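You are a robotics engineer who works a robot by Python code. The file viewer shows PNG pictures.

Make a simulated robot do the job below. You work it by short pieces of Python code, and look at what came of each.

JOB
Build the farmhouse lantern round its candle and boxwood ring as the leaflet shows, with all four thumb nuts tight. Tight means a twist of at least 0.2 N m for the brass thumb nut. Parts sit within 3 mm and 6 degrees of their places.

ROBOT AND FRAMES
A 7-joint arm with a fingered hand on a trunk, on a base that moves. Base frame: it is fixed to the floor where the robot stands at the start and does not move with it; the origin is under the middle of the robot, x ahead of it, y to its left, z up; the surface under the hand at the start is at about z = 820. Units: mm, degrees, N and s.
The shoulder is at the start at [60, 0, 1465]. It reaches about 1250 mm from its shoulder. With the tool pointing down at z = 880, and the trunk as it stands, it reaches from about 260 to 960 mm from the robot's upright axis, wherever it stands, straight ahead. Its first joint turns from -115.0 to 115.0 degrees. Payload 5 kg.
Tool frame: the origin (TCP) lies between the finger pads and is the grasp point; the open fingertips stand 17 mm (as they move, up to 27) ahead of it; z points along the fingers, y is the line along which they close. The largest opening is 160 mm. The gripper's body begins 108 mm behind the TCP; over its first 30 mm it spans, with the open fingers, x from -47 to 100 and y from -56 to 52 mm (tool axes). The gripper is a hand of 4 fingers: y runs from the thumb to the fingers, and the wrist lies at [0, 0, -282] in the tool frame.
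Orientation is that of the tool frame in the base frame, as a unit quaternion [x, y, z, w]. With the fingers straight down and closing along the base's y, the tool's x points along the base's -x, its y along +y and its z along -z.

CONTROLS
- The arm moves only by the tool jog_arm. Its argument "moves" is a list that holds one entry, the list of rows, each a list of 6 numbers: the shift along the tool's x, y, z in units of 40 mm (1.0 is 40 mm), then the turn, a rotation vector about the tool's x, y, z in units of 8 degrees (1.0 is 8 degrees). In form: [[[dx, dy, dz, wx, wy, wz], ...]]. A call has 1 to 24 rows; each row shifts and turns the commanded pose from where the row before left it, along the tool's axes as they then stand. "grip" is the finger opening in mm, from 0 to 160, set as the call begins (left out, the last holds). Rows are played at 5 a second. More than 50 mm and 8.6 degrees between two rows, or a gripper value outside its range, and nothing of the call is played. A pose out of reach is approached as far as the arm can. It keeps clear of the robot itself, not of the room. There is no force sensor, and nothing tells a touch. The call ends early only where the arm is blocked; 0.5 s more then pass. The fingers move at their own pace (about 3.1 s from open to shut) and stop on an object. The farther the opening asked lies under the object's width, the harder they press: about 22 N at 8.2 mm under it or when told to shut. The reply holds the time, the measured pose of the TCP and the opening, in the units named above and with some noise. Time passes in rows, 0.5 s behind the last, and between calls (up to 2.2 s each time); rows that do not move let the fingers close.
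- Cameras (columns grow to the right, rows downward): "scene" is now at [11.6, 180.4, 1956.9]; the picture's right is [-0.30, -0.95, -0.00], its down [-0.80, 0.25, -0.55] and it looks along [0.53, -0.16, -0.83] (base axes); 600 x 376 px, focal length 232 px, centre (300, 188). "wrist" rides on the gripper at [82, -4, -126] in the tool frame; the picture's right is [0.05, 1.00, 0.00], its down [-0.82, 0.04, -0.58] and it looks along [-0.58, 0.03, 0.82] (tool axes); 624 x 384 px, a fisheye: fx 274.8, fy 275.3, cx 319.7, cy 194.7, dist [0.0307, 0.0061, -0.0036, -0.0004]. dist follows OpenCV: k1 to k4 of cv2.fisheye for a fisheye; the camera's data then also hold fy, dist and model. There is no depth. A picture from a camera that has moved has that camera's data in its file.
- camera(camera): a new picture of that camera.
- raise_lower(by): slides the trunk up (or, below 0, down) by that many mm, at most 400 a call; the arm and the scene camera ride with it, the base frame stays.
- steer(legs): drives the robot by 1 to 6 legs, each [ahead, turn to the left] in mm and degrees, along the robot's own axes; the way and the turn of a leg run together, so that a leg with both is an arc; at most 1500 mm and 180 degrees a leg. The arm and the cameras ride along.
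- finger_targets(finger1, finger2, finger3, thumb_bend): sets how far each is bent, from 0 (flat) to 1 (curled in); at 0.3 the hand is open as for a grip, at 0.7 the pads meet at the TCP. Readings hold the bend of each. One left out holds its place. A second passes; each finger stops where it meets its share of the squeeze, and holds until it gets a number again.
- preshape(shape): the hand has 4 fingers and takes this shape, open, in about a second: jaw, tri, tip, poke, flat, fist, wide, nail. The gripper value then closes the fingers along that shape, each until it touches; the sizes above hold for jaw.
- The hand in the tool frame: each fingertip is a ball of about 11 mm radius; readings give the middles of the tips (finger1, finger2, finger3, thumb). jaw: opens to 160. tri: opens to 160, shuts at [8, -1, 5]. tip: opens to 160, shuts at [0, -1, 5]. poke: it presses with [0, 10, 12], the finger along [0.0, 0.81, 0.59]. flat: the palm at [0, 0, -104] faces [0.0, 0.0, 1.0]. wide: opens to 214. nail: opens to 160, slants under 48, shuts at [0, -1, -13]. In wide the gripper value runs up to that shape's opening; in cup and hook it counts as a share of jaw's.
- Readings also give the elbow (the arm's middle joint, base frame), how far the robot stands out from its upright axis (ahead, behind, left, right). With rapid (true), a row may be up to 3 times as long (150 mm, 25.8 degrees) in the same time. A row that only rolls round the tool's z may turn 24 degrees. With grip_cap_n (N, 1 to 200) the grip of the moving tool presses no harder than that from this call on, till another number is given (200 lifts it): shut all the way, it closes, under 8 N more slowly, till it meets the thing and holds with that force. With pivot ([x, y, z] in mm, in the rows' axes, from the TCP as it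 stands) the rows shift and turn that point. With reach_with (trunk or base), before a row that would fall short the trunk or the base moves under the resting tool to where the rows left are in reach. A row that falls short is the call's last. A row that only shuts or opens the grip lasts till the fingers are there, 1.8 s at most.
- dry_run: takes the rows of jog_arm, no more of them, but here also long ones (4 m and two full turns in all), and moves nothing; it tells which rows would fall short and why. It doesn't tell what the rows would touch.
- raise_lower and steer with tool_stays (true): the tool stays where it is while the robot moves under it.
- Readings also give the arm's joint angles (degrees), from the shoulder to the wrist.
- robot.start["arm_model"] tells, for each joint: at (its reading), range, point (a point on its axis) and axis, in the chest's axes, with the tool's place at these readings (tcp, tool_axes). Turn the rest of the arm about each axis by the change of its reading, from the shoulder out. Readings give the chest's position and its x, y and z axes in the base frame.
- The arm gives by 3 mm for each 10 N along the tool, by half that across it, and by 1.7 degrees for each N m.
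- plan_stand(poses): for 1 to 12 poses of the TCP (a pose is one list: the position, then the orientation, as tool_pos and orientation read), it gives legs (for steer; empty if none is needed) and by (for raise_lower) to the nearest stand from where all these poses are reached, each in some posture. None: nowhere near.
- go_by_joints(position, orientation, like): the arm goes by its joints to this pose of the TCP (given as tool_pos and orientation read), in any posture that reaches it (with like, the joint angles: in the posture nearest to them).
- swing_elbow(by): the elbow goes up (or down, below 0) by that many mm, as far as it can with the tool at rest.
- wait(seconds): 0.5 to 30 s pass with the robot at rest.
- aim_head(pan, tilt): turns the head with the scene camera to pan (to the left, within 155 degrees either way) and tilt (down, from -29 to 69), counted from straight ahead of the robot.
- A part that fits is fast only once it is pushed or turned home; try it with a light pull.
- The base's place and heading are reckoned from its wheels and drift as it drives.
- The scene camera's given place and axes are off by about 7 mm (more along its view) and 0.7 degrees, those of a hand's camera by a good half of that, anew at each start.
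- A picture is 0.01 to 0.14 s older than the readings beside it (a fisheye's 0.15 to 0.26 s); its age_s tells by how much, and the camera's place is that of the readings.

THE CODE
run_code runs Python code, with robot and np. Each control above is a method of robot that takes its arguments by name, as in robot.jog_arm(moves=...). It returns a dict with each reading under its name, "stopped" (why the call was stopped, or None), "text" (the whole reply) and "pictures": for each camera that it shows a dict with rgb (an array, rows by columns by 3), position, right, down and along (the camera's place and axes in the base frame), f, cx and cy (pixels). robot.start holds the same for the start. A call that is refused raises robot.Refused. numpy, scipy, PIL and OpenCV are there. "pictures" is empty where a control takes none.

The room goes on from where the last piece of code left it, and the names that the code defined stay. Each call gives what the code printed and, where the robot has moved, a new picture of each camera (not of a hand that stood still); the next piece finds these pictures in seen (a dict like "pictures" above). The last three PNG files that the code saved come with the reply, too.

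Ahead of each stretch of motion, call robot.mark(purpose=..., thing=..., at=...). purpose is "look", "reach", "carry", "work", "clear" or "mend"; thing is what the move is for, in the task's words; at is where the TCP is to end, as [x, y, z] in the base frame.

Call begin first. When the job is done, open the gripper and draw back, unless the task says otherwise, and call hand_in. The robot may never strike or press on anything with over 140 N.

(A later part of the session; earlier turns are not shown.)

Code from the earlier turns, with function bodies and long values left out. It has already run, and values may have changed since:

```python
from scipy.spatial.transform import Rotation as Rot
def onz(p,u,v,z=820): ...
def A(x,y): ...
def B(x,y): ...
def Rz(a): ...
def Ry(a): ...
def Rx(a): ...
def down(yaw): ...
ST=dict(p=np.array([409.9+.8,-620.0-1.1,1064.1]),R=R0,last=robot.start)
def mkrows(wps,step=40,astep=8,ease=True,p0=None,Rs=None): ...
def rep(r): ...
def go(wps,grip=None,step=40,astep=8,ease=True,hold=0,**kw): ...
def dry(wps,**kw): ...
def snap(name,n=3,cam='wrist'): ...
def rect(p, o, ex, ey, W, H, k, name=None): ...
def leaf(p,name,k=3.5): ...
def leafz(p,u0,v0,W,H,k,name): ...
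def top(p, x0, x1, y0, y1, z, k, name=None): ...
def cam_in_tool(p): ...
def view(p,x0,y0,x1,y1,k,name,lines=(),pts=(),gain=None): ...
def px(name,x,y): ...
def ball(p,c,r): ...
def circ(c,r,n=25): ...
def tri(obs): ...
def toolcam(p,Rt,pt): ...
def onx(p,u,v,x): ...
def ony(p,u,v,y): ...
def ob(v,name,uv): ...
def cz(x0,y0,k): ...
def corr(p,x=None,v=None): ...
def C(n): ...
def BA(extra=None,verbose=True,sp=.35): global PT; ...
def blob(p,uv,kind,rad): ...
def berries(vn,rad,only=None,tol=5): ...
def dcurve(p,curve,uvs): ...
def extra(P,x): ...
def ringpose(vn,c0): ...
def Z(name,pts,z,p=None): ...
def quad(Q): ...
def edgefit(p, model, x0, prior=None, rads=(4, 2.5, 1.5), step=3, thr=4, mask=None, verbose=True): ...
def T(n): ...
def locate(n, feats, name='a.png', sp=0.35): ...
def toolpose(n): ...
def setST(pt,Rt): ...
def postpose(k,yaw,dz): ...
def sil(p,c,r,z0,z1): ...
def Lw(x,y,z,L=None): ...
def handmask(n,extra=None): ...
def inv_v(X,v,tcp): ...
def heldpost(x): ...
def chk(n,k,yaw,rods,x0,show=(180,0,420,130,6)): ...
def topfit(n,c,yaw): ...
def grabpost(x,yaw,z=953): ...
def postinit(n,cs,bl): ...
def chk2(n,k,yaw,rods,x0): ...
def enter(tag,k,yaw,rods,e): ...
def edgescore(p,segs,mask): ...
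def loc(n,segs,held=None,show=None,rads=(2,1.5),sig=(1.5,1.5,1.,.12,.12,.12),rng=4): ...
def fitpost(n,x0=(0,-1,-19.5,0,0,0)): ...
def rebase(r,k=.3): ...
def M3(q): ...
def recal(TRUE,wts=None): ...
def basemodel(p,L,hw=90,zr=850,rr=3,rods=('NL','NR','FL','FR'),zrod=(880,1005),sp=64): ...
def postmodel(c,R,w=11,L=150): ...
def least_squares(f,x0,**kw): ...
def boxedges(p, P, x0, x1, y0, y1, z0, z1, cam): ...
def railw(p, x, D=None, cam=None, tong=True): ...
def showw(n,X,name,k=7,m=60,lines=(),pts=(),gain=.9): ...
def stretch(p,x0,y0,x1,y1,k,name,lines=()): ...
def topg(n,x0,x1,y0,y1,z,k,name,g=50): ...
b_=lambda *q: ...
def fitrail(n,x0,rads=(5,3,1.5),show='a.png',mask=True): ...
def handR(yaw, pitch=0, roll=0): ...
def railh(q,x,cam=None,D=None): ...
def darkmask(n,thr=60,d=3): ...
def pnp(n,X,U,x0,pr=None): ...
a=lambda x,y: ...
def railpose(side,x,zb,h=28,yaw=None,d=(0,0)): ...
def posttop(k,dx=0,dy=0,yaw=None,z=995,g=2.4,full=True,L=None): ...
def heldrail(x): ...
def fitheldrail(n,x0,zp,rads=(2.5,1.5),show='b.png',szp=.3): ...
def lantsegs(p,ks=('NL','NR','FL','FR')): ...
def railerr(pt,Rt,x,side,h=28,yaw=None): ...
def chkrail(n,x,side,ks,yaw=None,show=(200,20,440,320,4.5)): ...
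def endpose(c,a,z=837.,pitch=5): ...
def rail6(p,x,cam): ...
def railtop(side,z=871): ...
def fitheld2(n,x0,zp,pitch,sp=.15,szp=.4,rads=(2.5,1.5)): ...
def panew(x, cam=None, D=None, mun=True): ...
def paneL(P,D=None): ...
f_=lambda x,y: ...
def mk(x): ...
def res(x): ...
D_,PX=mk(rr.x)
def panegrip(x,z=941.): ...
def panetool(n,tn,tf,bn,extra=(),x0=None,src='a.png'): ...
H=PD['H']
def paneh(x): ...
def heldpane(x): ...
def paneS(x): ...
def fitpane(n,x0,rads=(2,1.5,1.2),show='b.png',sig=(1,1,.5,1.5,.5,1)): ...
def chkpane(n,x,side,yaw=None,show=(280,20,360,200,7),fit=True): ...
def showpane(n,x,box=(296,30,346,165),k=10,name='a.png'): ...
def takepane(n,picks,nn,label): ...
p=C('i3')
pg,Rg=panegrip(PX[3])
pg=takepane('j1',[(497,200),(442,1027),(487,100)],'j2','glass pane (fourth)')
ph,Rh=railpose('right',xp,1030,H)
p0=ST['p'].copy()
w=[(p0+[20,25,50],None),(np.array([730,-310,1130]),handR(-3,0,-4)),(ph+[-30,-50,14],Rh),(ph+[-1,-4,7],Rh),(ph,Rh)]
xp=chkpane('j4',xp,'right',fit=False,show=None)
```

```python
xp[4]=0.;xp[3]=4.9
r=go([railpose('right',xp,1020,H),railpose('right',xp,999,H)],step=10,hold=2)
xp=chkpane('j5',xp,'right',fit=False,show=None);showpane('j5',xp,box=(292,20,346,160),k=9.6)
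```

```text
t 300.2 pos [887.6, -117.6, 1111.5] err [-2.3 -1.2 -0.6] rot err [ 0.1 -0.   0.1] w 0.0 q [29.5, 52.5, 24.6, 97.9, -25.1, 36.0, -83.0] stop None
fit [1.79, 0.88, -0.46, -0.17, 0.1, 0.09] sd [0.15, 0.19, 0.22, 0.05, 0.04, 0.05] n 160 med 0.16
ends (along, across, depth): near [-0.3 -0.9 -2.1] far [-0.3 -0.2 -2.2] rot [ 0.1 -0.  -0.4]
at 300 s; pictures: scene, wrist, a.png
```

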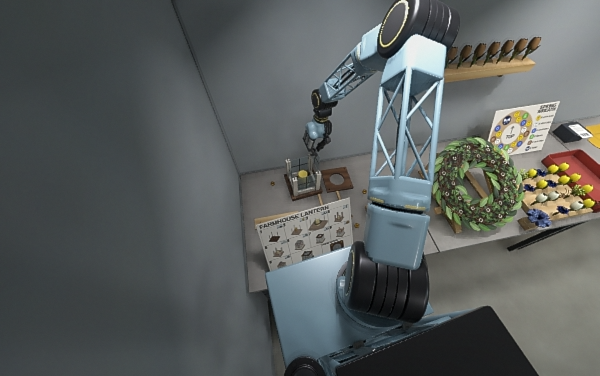

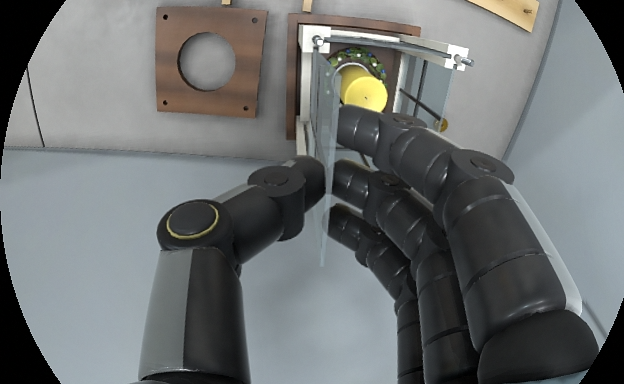

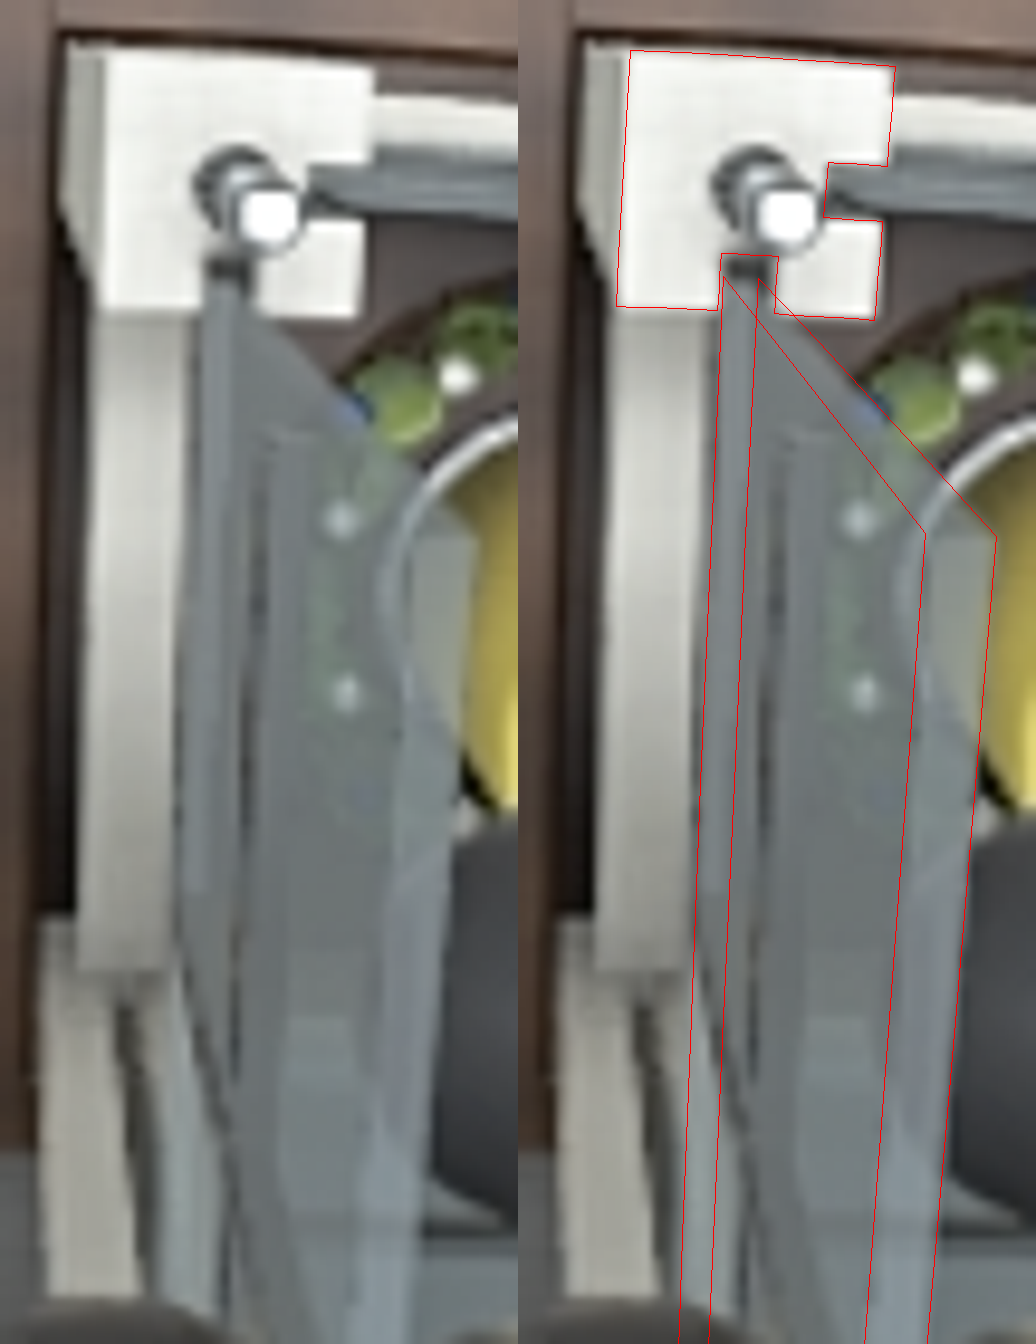

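```python
r=go([railpose('right',xp,996.5,H),railpose('right',xp,989,H)],step=3,astep=1,hold=1)
xp=chkpane('j6',xp,'right',fit=False,show=None);showpane('j6',xp,box=(290,20,350,275),k=5.3)
```

```text
t 301.3 pos [889.4, -117.4, 1103.8] err [-0.5 -1.   1.7] rot err [ 0.  -0.2 -0.4] w 0.0 q [29.2, 53.1, 24.2, 97.9, -25.2, 35.4, -82.4] stop None
fit [2.58, -0.06, -0.92, -0.11, 0.2, 0.15] sd [0.16, 0.17, 0.22, 0.04, 0.05, 0.05] n 164 med 0.18
ends (along, across, depth): near [0.1 0.3 4.2] far [0.1 0.  4.3] rot [0.1 0.  0.1]
at 301 s; pictures: scene, wrist, a.png
```

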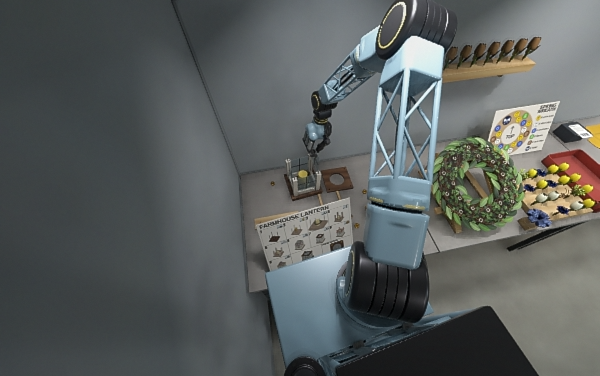

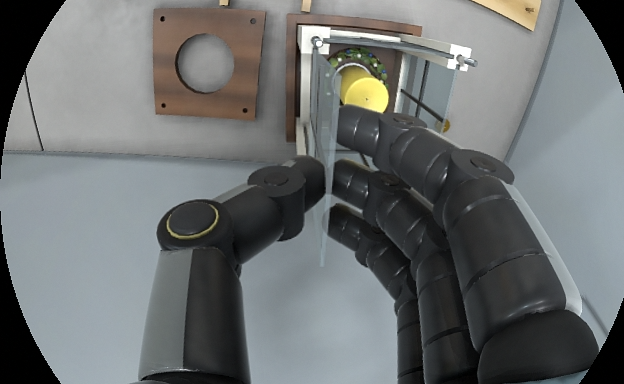

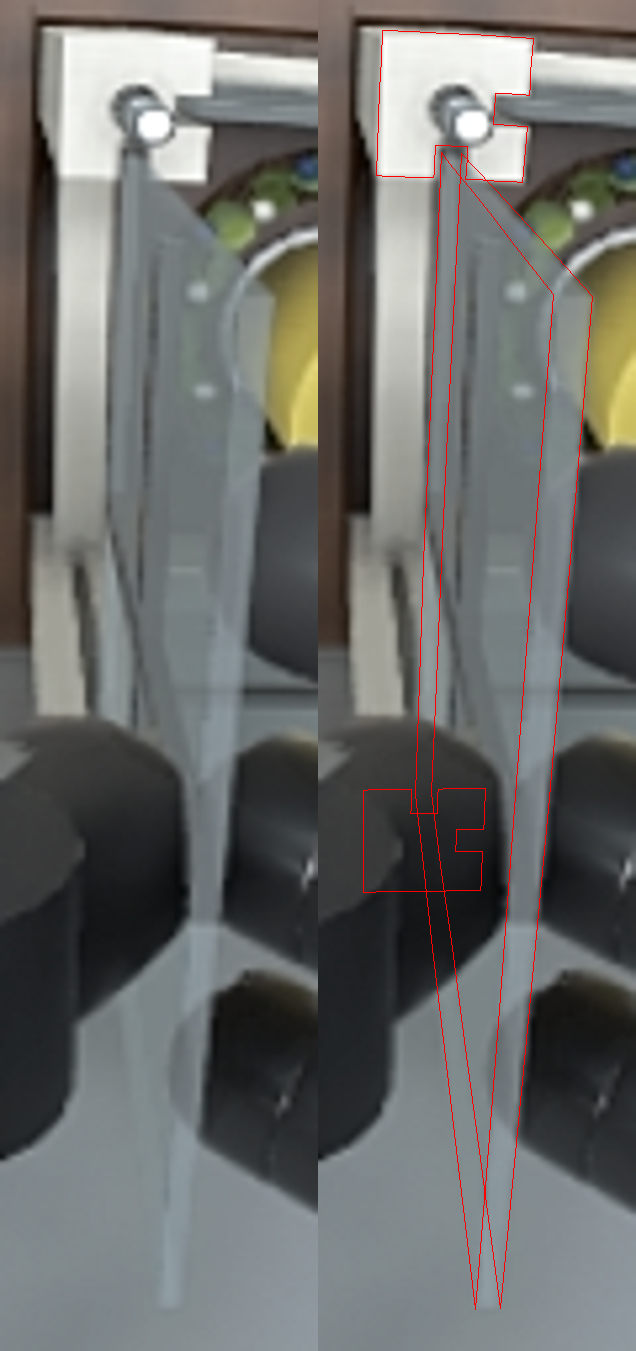

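```python
r=go([railpose('right',xp,871.8,H)],step=16,hold=1)
xp=chkpane('j7',xp,'right',fit=False,show=None);showpane('j7',xp,box=(280,10,380,290),k=4.6)
```

```text
t 303.8 pos [889.4, -116.0, 985.6] err [-0.5  0.4  0.7] rot err [ 0.  -0.2 -0.4] w 0.0 q [26.1, 63.7, 19.9, 93.5, -28.1, 28.4, -81.1] stop None
fit [1.75, 0.49, 0.07, -0.24, 0.3, 0.19] sd [0.03, 0.04, 0.07, 0.02, 0.02, 0.03] n 252 med 0.2
ends (along, across, depth): near [ -0.8  -0.4 122.3] far [ -0.8  -0.6 122.5] rot [0.2 0.1 0.1]
at 304 s; pictures: scene, wrist, a.png
```

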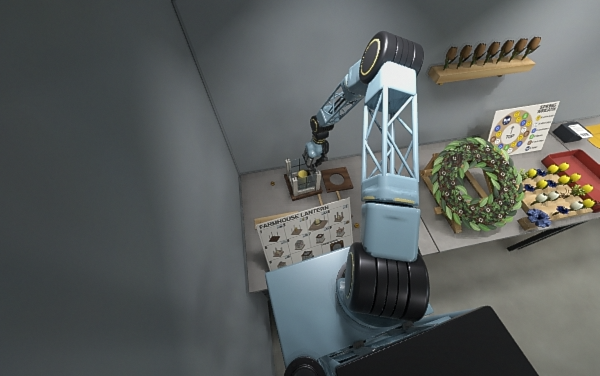

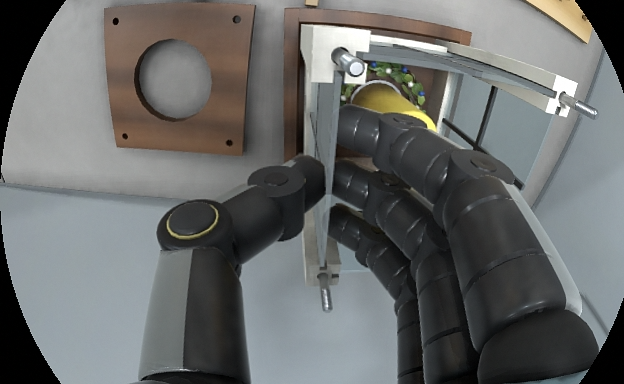

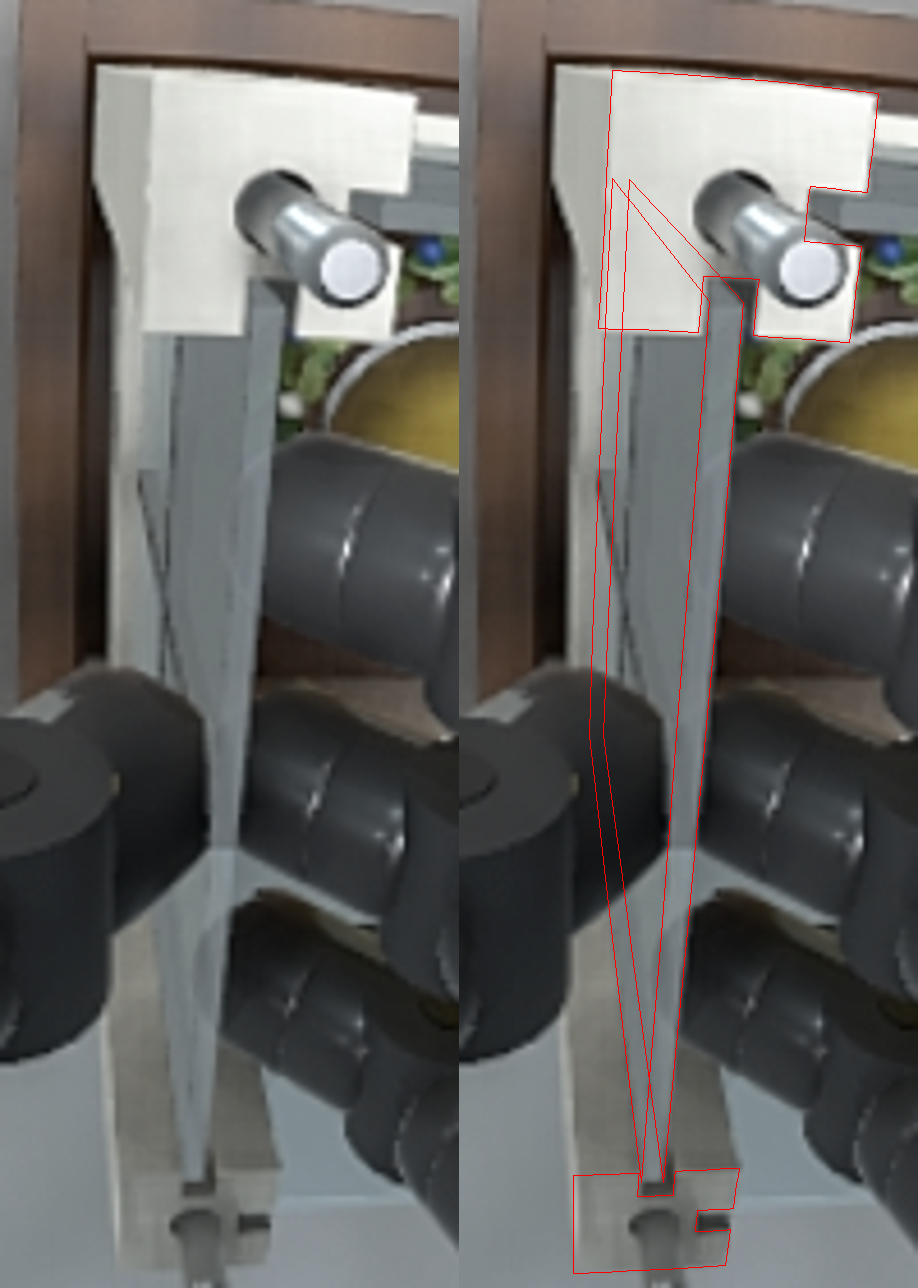

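```python
view(C('j7'),95,0,270,165,6.5,'a.png',gain=.8)
view(C('g9'),25,15,160,175,6.5,'b.png',gain=.8)
view(C('c8'),75,0,275,165,6,'c.png',gain=.8)
```

```text
at 304 s; pictures: a.png, b.png, c.png
```

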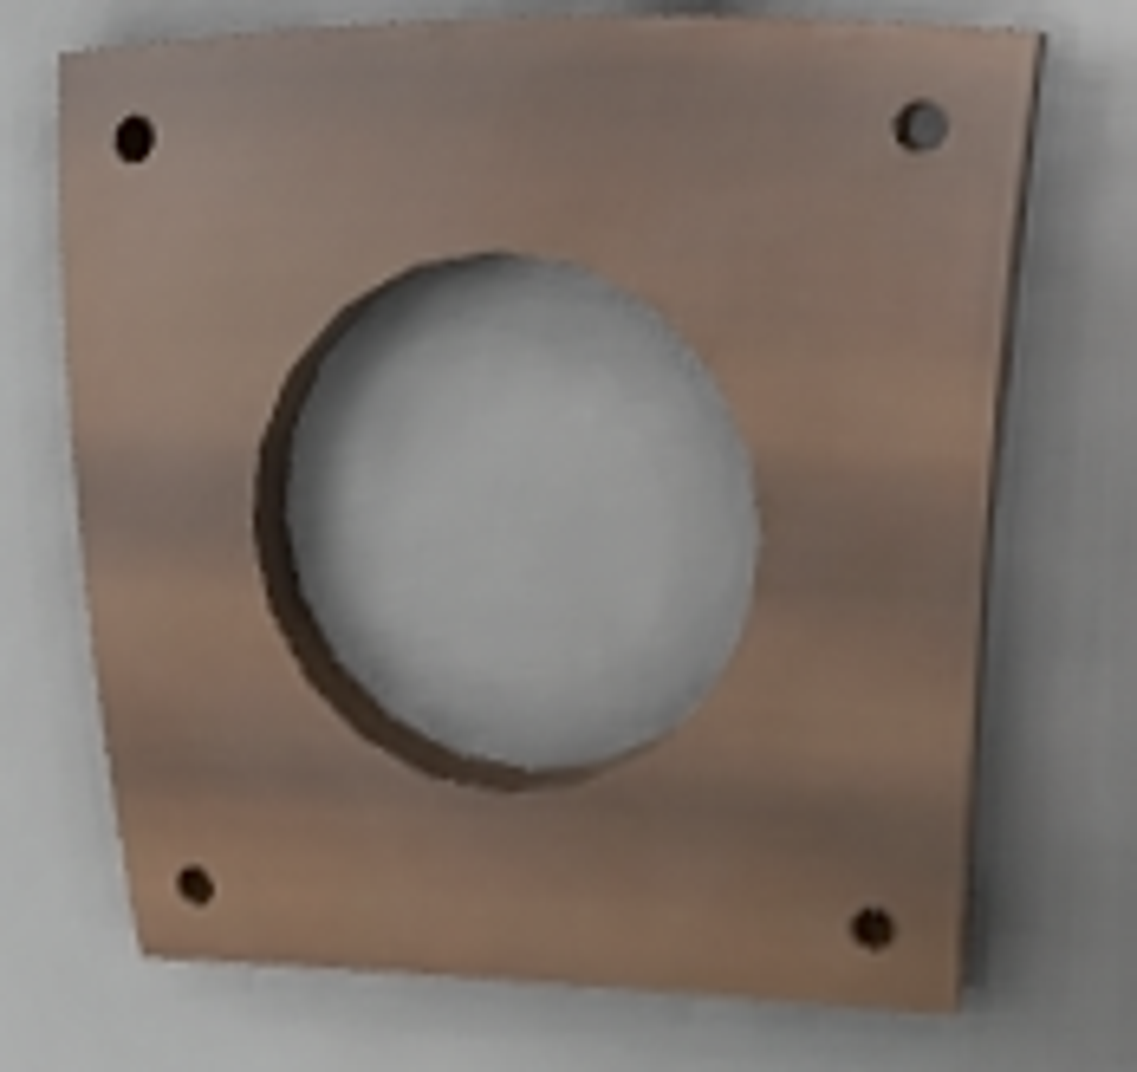

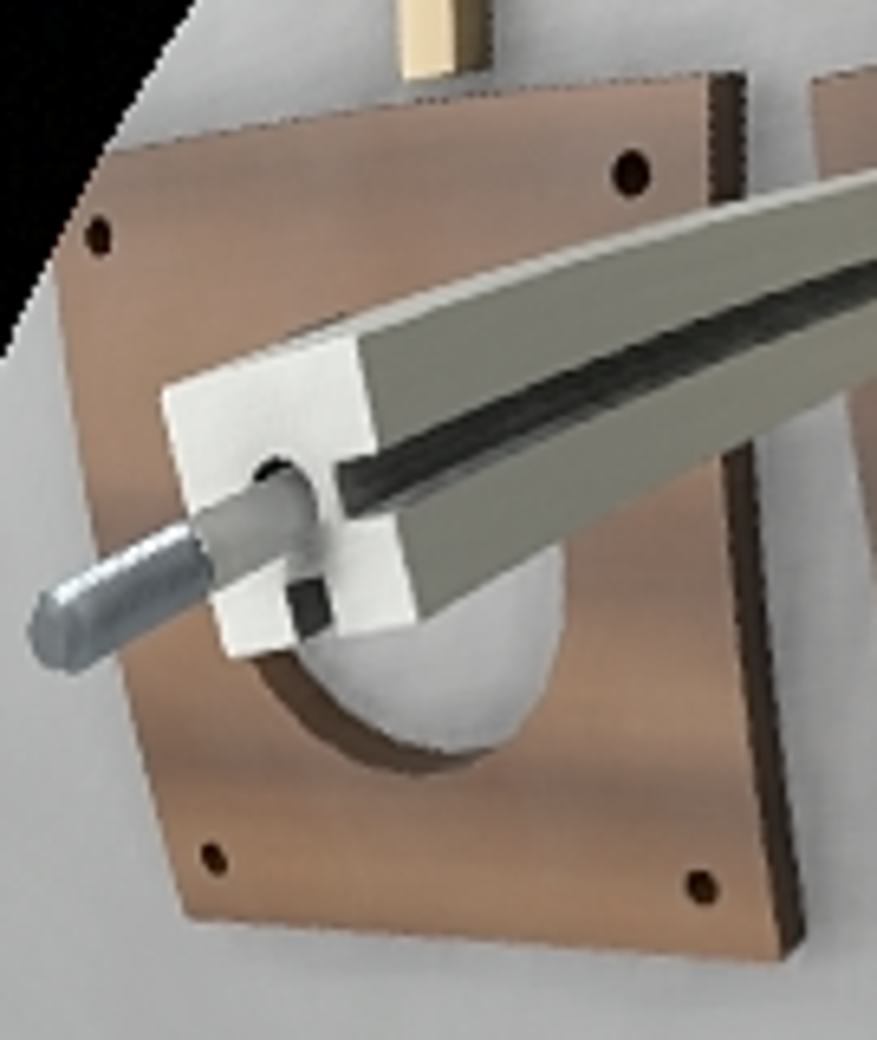

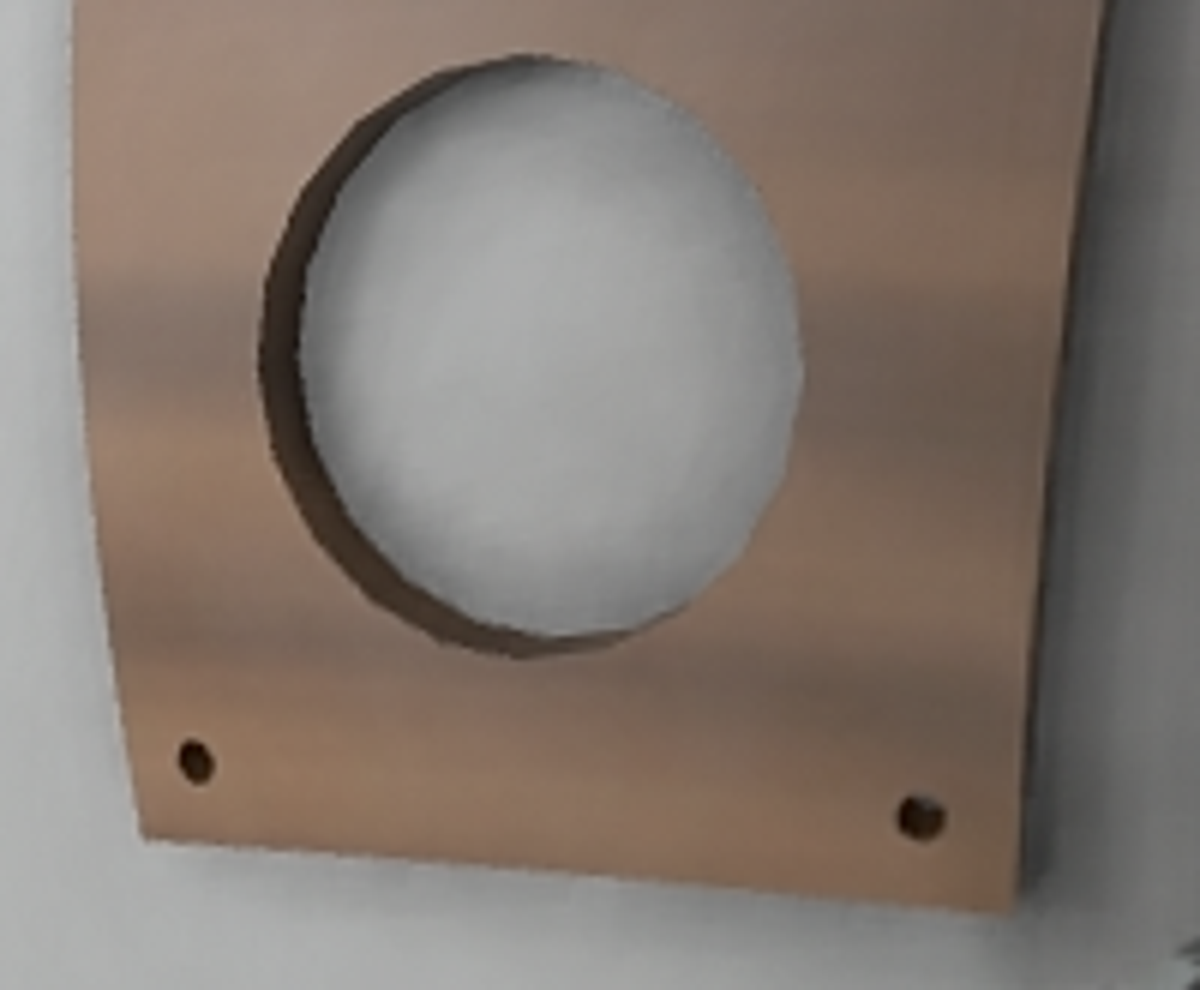

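```python
def ringS(P,cx,cy,r,z,n=24,a0=0,a1=360):
    t=np.radians(np.linspace(a0,a1,n+1));q=[P(cx+r*np.cos(a),cy+r*np.sin(a),z) for a in t];return [(q[i],q[i+1]) for i in range(n)]
def plateS(P,cam,D,holes=True,big=True):
    # part frame: origin at the middle of the underside, z up; cam in that frame
    S=boxedges(None,P,-D['s'],D['s'],-D['s'],D['s'],0,D['t'],cam)
    if big:
        S+=ringS(P,0,0,D['R'],D['t'],32)
        a=np.degrees(np.arctan2(-cam[1],-cam[0]));S+=ringS(P,0,0,D['R'],0,10,a-55,a+55)
    if holes:
        for sx in(-1,1):
            for sy in(-1,1):S+=ringS(P,sx*D['p'],sy*D['p'],D['r'],D['t'],10)
    return S
def fitplate(n,x0,free=True,show='a.png',box=None,rads=(4,2.5,1.5),mask=None):
    p=C(n);x0=np.array(x0,float);cam=Rz(x0[2]).inv().apply(p['position']-np.r_[x0[:2],820])
    def md(x):
        R=Rz(x[2]);c=np.r_[x[:2],820];P=lambda a,b_,z:c+R.apply([a,b_,z])
        D=dict(s=x[3],t=x[4],R=x[5],r=x[6],p=x[7]) if free else TP
        return plateS(P,cam,D)
    x,L=edgefit(p,md,x0,rads=rads,step=2,thr=5,mask=mask)
    if show:view(p,*box,show,lines=L,gain=.8)
    return x
x0=[866,-266,-6,80,10,42.5,3.8,64]
p=C('j7');hs=[onz(p,*px('a.png',*uv),830) for uv in[(134,138),(920,125),(873,928),(196,886)]];print(np.array(hs),np.mean(hs,0),[np.linalg.norm(hs[i]-hs[i-1]) for i in range(4)])
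c=np.mean(hs,0);x0[:2]=c[:2]
xP=fitplate('j7',x0,box=(95,0,270,165,6.5))
for n in['j5','b8','c8','g8']:fitplate(n,xP,show=None)
```

```text
[[ 792.5 -316.5  830. ]
 [ 808.2 -188.2  830. ]
 [ 936.  -203.7  830. ]
 [ 920.8 -331.7  830. ]] [ 864.4 -260.   830. ] [np.float64(129.1405306474253), np.float64(129.2714150622219), np.float64(128.7430114131758), np.float64(128.86818886753352)]
fit [864.18, -259.74, -6.97, 79.25, 11.07, 43.81, 3.75, 64.27] sd [0.06, 0.11, 0.04, 0.08, 0.25, 0.06, 0.09, 0.1] n 468 med 0.18
fit [865.84, -262.87, -7.02, 81.38, -0.06, 44.84, 3.68, 65.96] sd [0.08, 0.14, 0.05, 0.11, 0.47, 0.09, 0.12, 0.14] n 352 med 0.16
fit [864.2, -259.55, -7.03, 79.38, 11.64, 43.9, 3.59, 64.17] sd [0.06, 0.12, 0.04, 0.06, 0.16, 0.08, 0.11, 0.11] n 415 med 0.09
fit [863.47, -259.2, -7.19, 79.14, 11.62, 43.79, 3.71, 64.17] sd [0.04, 0.07, 0.04, 0.06, 0.14, 0.04, 0.11, 0.11] n 406 med 0.11
fit [863.66, -259.24, -7.17, 79.3, 11.53, 43.71, 3.43, 64.0] sd [0.07, 0.14, 0.05, 0.08, 0.24, 0.09, 0.13, 0.13] n 373 med 0.1
at 304 s; pictures: a.png
```

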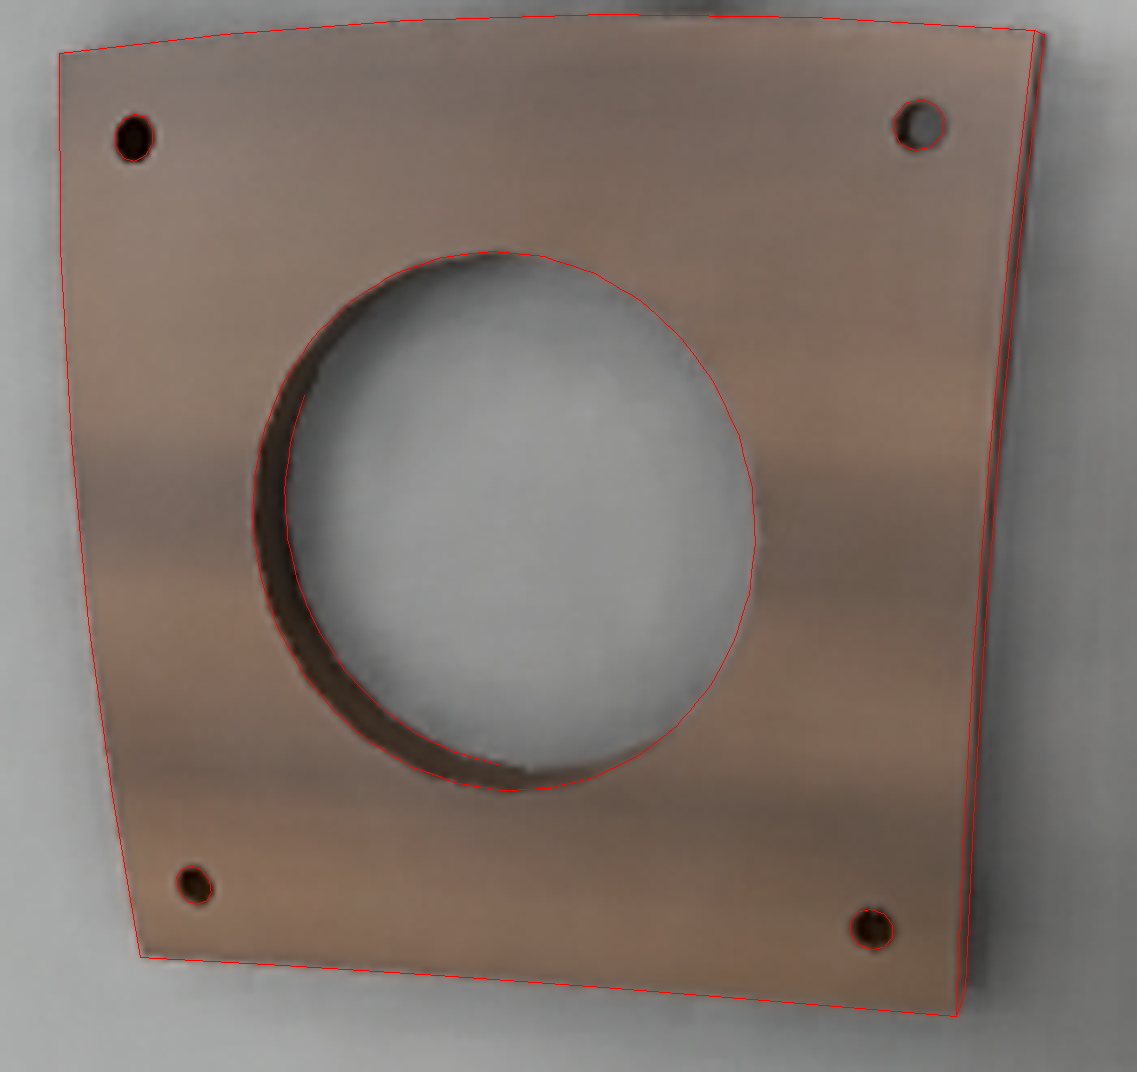

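```python
TP=dict(s=79.,t=12.,R=43.7,r=3.7,p=64.);xP=np.array([863.8,-259.4,-7.05])
robot.mark(purpose='clear',thing='glass pane (fourth)',at=[890.,-117.,1048.])
p0=ST['p'].copy()
r=go([(p0+[0,0,-.8],None)],grip=20,hold=3)
snap('j8',3);view(C('j8'),280,10,380,290,4.6,'b.png',gain=.9)
go([(np.r_[p0[:2],1046],None)],step=35)
Rg=down(xP[2]);pg=np.r_[xP[:2],838]+Rg.apply([12,-1.5,0])
robot.mark(purpose='reach',thing='top plate',at=list(map(float,pg)))
r=go([(np.array([880,-170,1056]),down(-2)),(np.r_[pg[0]+6,pg[1]+10,1048],Rg),(np.r_[pg[:2],990],Rg),(np.r_[pg[:2],892],Rg)],grip=160,step=32,hold=1)
r=robot.finger_targets(finger1=.27,finger2=.27,finger3=.27,thumb_bend=.27);print(r['fingertips'],r['gripper_width'])
snap('k1',8);xP=fitplate('k1',xP,free=False,box=(170,0,480,270,3.8),mask=handmask('k1'))
```

```text
t 305.8 pos [887.9, -117.1, 982.7] err [-3.  -0.5 -2.2] rot err [ 0.2 -0.3 -0.2] w 20.1 q [26.0, 63.9, 19.8, 93.6, -28.2, 28.2, -81.1] stop None
t 306.7 pos [886.5, -117.4, 1043.1] err [-4.4 -0.8 -2.9] rot err [ 0.2 -0.2 -0.1] w 20.1 q [27.7, 58.2, 21.9, 96.4, -26.9, 31.4, -81.6] stop None
t 309.8 pos [848.8, -259.2, 889.0] err [-2.9  0.2 -3. ] rot err [ 0.3 -0.1 -0.2] w 159.5 q [31.5, 72.0, 12.8, 88.1, -30.9, 23.5, -81.6] stop None
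[[30.2, 94.7, 5.1], [0.8, 94.6, 4.8], [-30.3, 95.3, 3.6], [-0.3, -96.8, 2.1]] 177.9
fit [862.97, -258.08, -7.22] sd [0.02, 0.03, 0.02] n 658 med 0.21
at 311 s; pictures: scene, wrist, b.png, a.png
```

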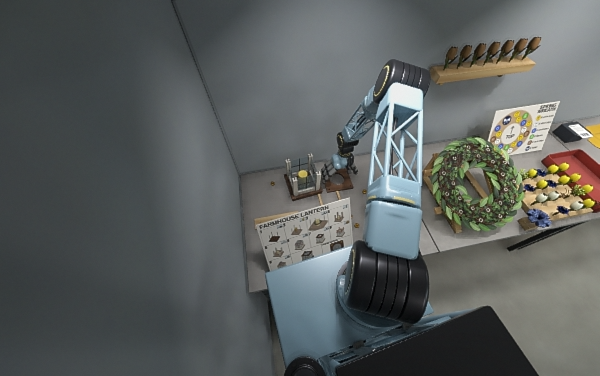

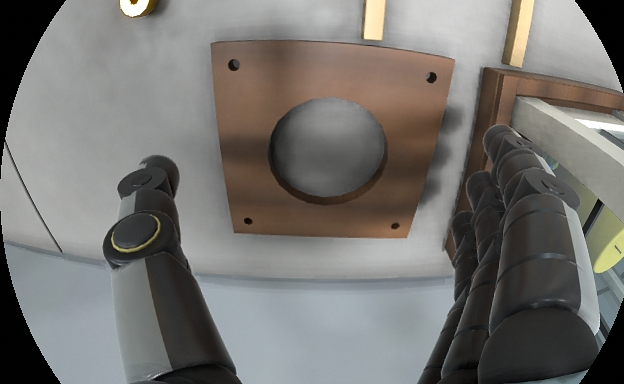

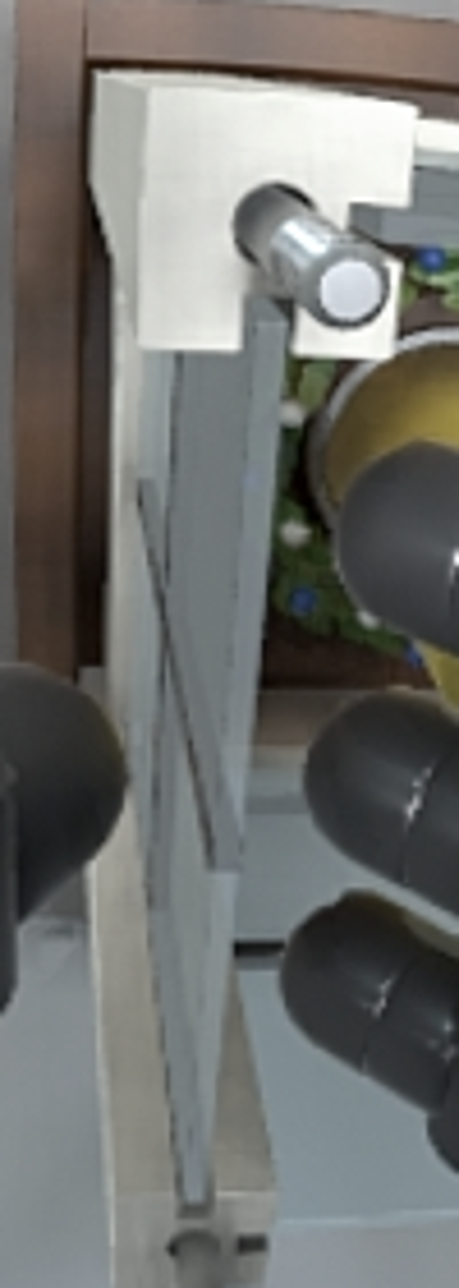

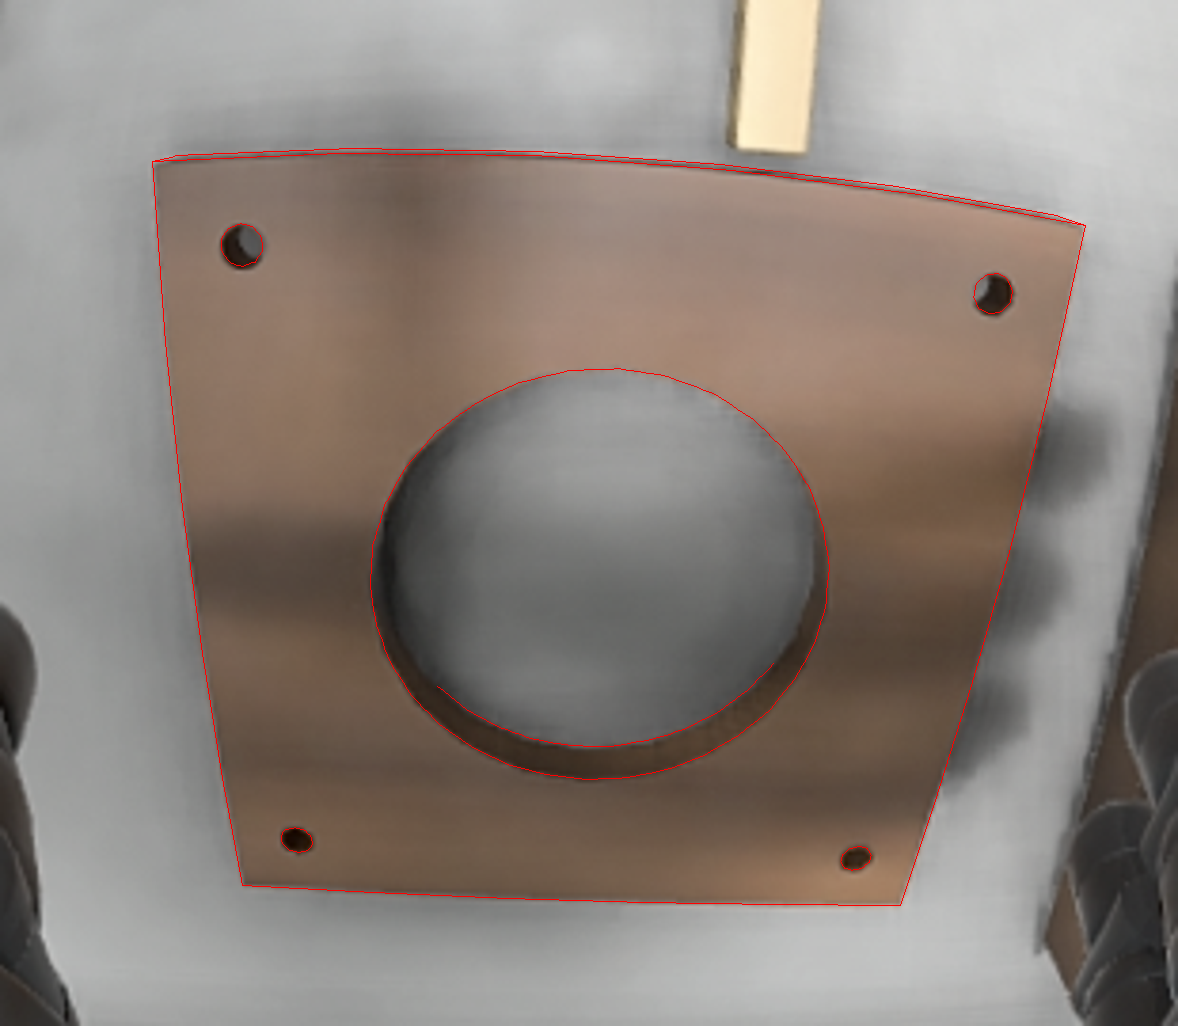

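```python
pt,Rt=toolpose('k1');setST(pt,Rt);print(pt)
Rg=handR(xP[2],0,-.6);pg=np.r_[xP[:2],838]+down(xP[2]).apply([12,0.2,0])
print([pg+Rg.apply(f) for f in r['fingertips']])
r=go([(pg+[0,0,34],Rg),(pg+[0,0,6],Rg)],step=14,hold=1)
snap('k2',8);x2=fitplate('k2',xP,free=False,box=(110,0,560,300,2.7),mask=handmask('k2'),rads=(3,1.5))
pt,Rt=toolpose('k2');print(pt,[Rz(x2[2]).inv().apply(pt+Rt.apply(f)-np.r_[x2[:2],820]) for f in r['fingertips']])
```

```text
[ 850.  -259.6  888.8]
[array([ 833. , -158.6,  833.9]), array([ 862.2, -162.4,  834.2]), array([ 893.1, -165.6,  835.4]), array([ 839.2, -352.4,  834.9])]
t 312.1 pos [850.4, -257.7, 842.6] err [-0.7 -1.3 -1.4] rot err [-0.3  0.1 -0. ] w 178.1 q [30.6, 76.8, 12.0, 84.5, -31.4, 22.1, -81.3] stop None
fit [862.24, -257.86, -7.39] sd [0.02, 0.05, 0.03] n 628 med 0.79
[ 849.8 -257.2  843.3] [array([-43.2,  93.6,  18.7]), array([-13.8,  93.7,  19.1]), array([17.3, 94.6, 20.3]), array([-11.5, -97.7,  20.6])]
at 312 s; pictures: scene, wrist, a.png
```

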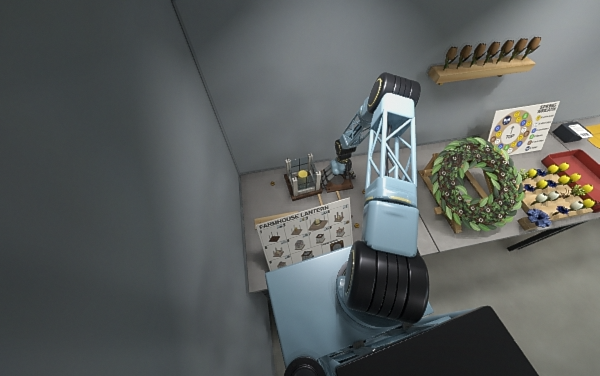

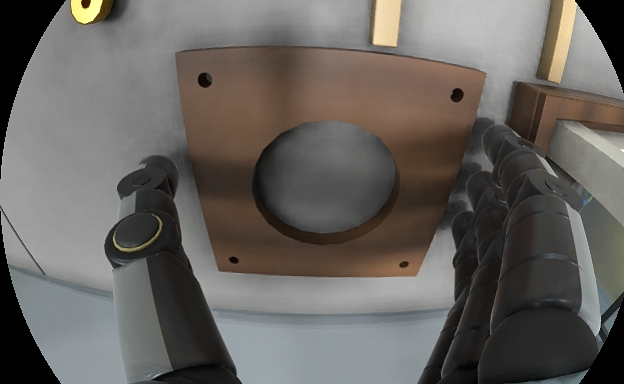

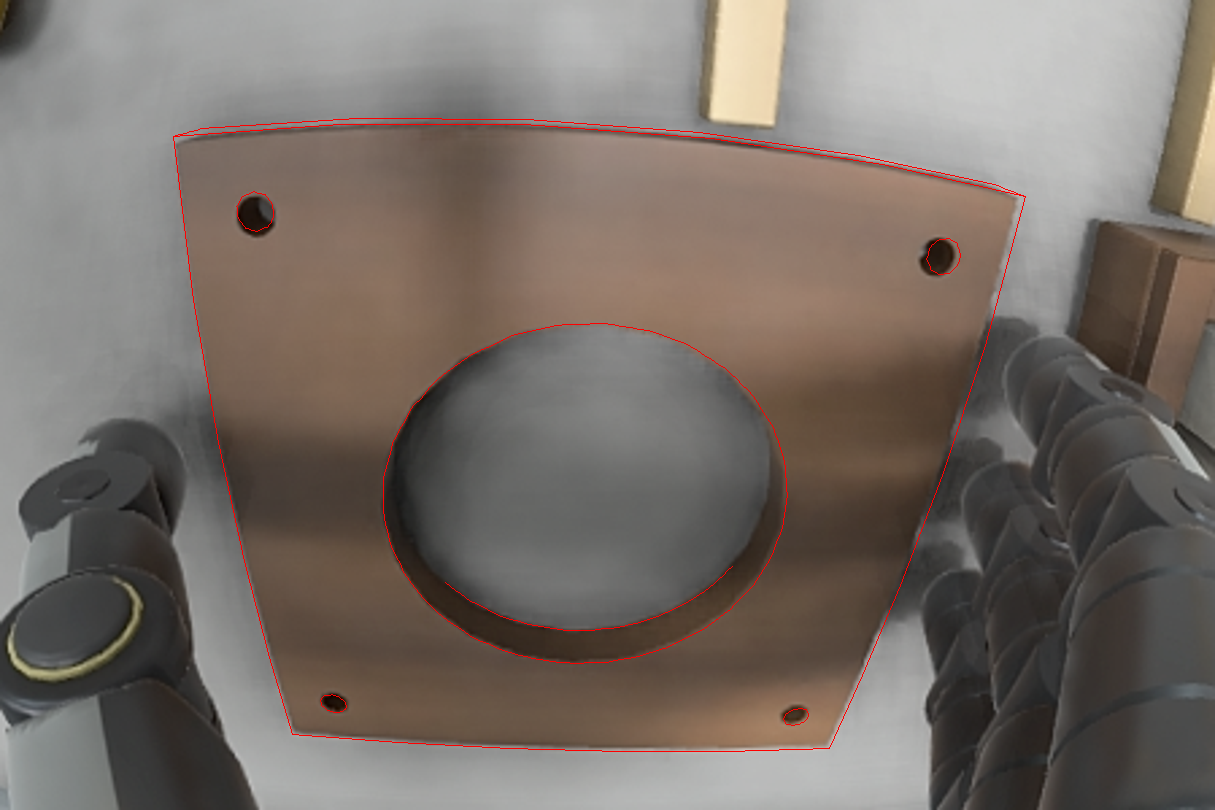

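```python
FLIP=Rot.from_rotvec([180,0,0],degrees=True)
def plateP(x):
    # x: underside centre in the tool frame, small rotation; part z up = -tool z
    R=Rot.from_rotvec(x[3:6],degrees=True)*FLIP;return (lambda a,b_,z:x[:3]+R.apply([a,b_,z])),R
def fitplateT(n,x0,rads=(3,2,1.5),show='a.png',box=(110,0,560,300,2.7),mask='hand'):
    q=T(n);x0=np.array(x0,float);P,R=plateP(x0);cam=R.inv().apply(q['position']-x0[:3])
    if abs(cam[0])-TP['s']<25:cam=cam.copy();cam[0]=np.sign(cam[0])*(TP['s']-1)
    m=handmask(n) if mask=='hand' else mask
    x,L=edgefit(q,lambda x:plateS(plateP(x)[0],cam,TP),x0,rads=rads,step=2,thr=5,mask=m)
    if show:view(q,*box,show,lines=L,gain=.8)
    return x
xt=fitplateT('k2',[-12,1,24.5,0,0,0])
P_,R_=plateP(xt);print([R_.inv().apply(np.array(f)-xt[:3]) for f in r['fingertips']])
```

```text
fit [-12.52, 0.22, 24.63, 0.33, -0.14, 0.19] sd [0.02, 0.04, 0.04, 0.05, 0.03, 0.02] n 558 med 0.26
[array([ 43. , -94.2,  20.2]), array([ 13.6, -94.2,  20.4]), array([-17.5, -95. ,  21.5]), array([11.8, 97.2, 22. ])]
at 312 s; pictures: a.png
```

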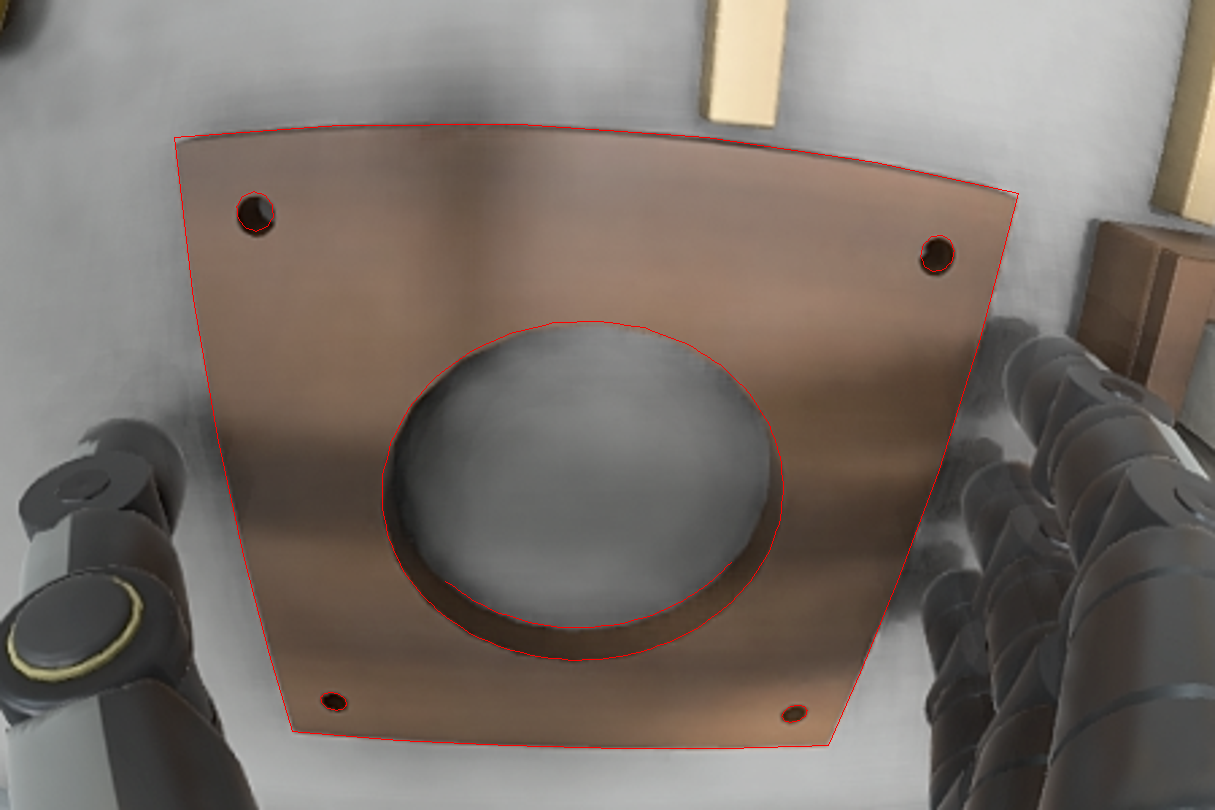

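```python
R1=ST['R']*Rx(-.35);p1=ST['p']+ST['R'].apply([0,1.,8.3])
r=go([(p1,R1)],step=5,hold=0)
r=robot.jog_arm(moves=[[[0.]*6]*7],grip=144);rep(r);print(r['fingertips'])
snap('k3',8);xt=fitplateT('k3',[-12.5,-.8,16.5,0.6,0,0.2])
P_,R_=plateP(xt);print([R_.inv().apply(np.array(f)-xt[:3]) for f in r['fingertips']])
```

```text
t 313.0 pos [849.2, -255.4, 835.1] err [-2.  -0.1 -0.6] rot err [-0.1 -0.   0.1] w 178.2 q [30.9, 77.6, 12.3, 83.9, -31.4, 21.9, -81.6] stop None
t 315.2 pos [849.0, -256.1, 836.4] err [-2.2 -0.8  0.7] rot err [-0.5 -0.   0.1] w 152.4 q [30.5, 77.5, 11.9, 84.1, -31.4, 21.7, -81.2] stop None
[[30.0, 86.5, 5.9], [0.1, 85.8, 7.0], [-30.5, 85.7, 5.5], [-0.4, -89.9, 3.9]]
fit [-12.42, -1.64, 15.97, 0.37, 0.02, 0.12] sd [0.02, 0.04, 0.03, 0.05, 0.03, 0.02] n 582 med 0.24
[array([ 42.6, -88. ,  10.6]), array([ 12.7, -87.4,   9.5]), array([-17.9, -87.3,  11. ]), array([11.8, 88.4, 11.5])]
at 315 s; pictures: scene, wrist, a.png
```

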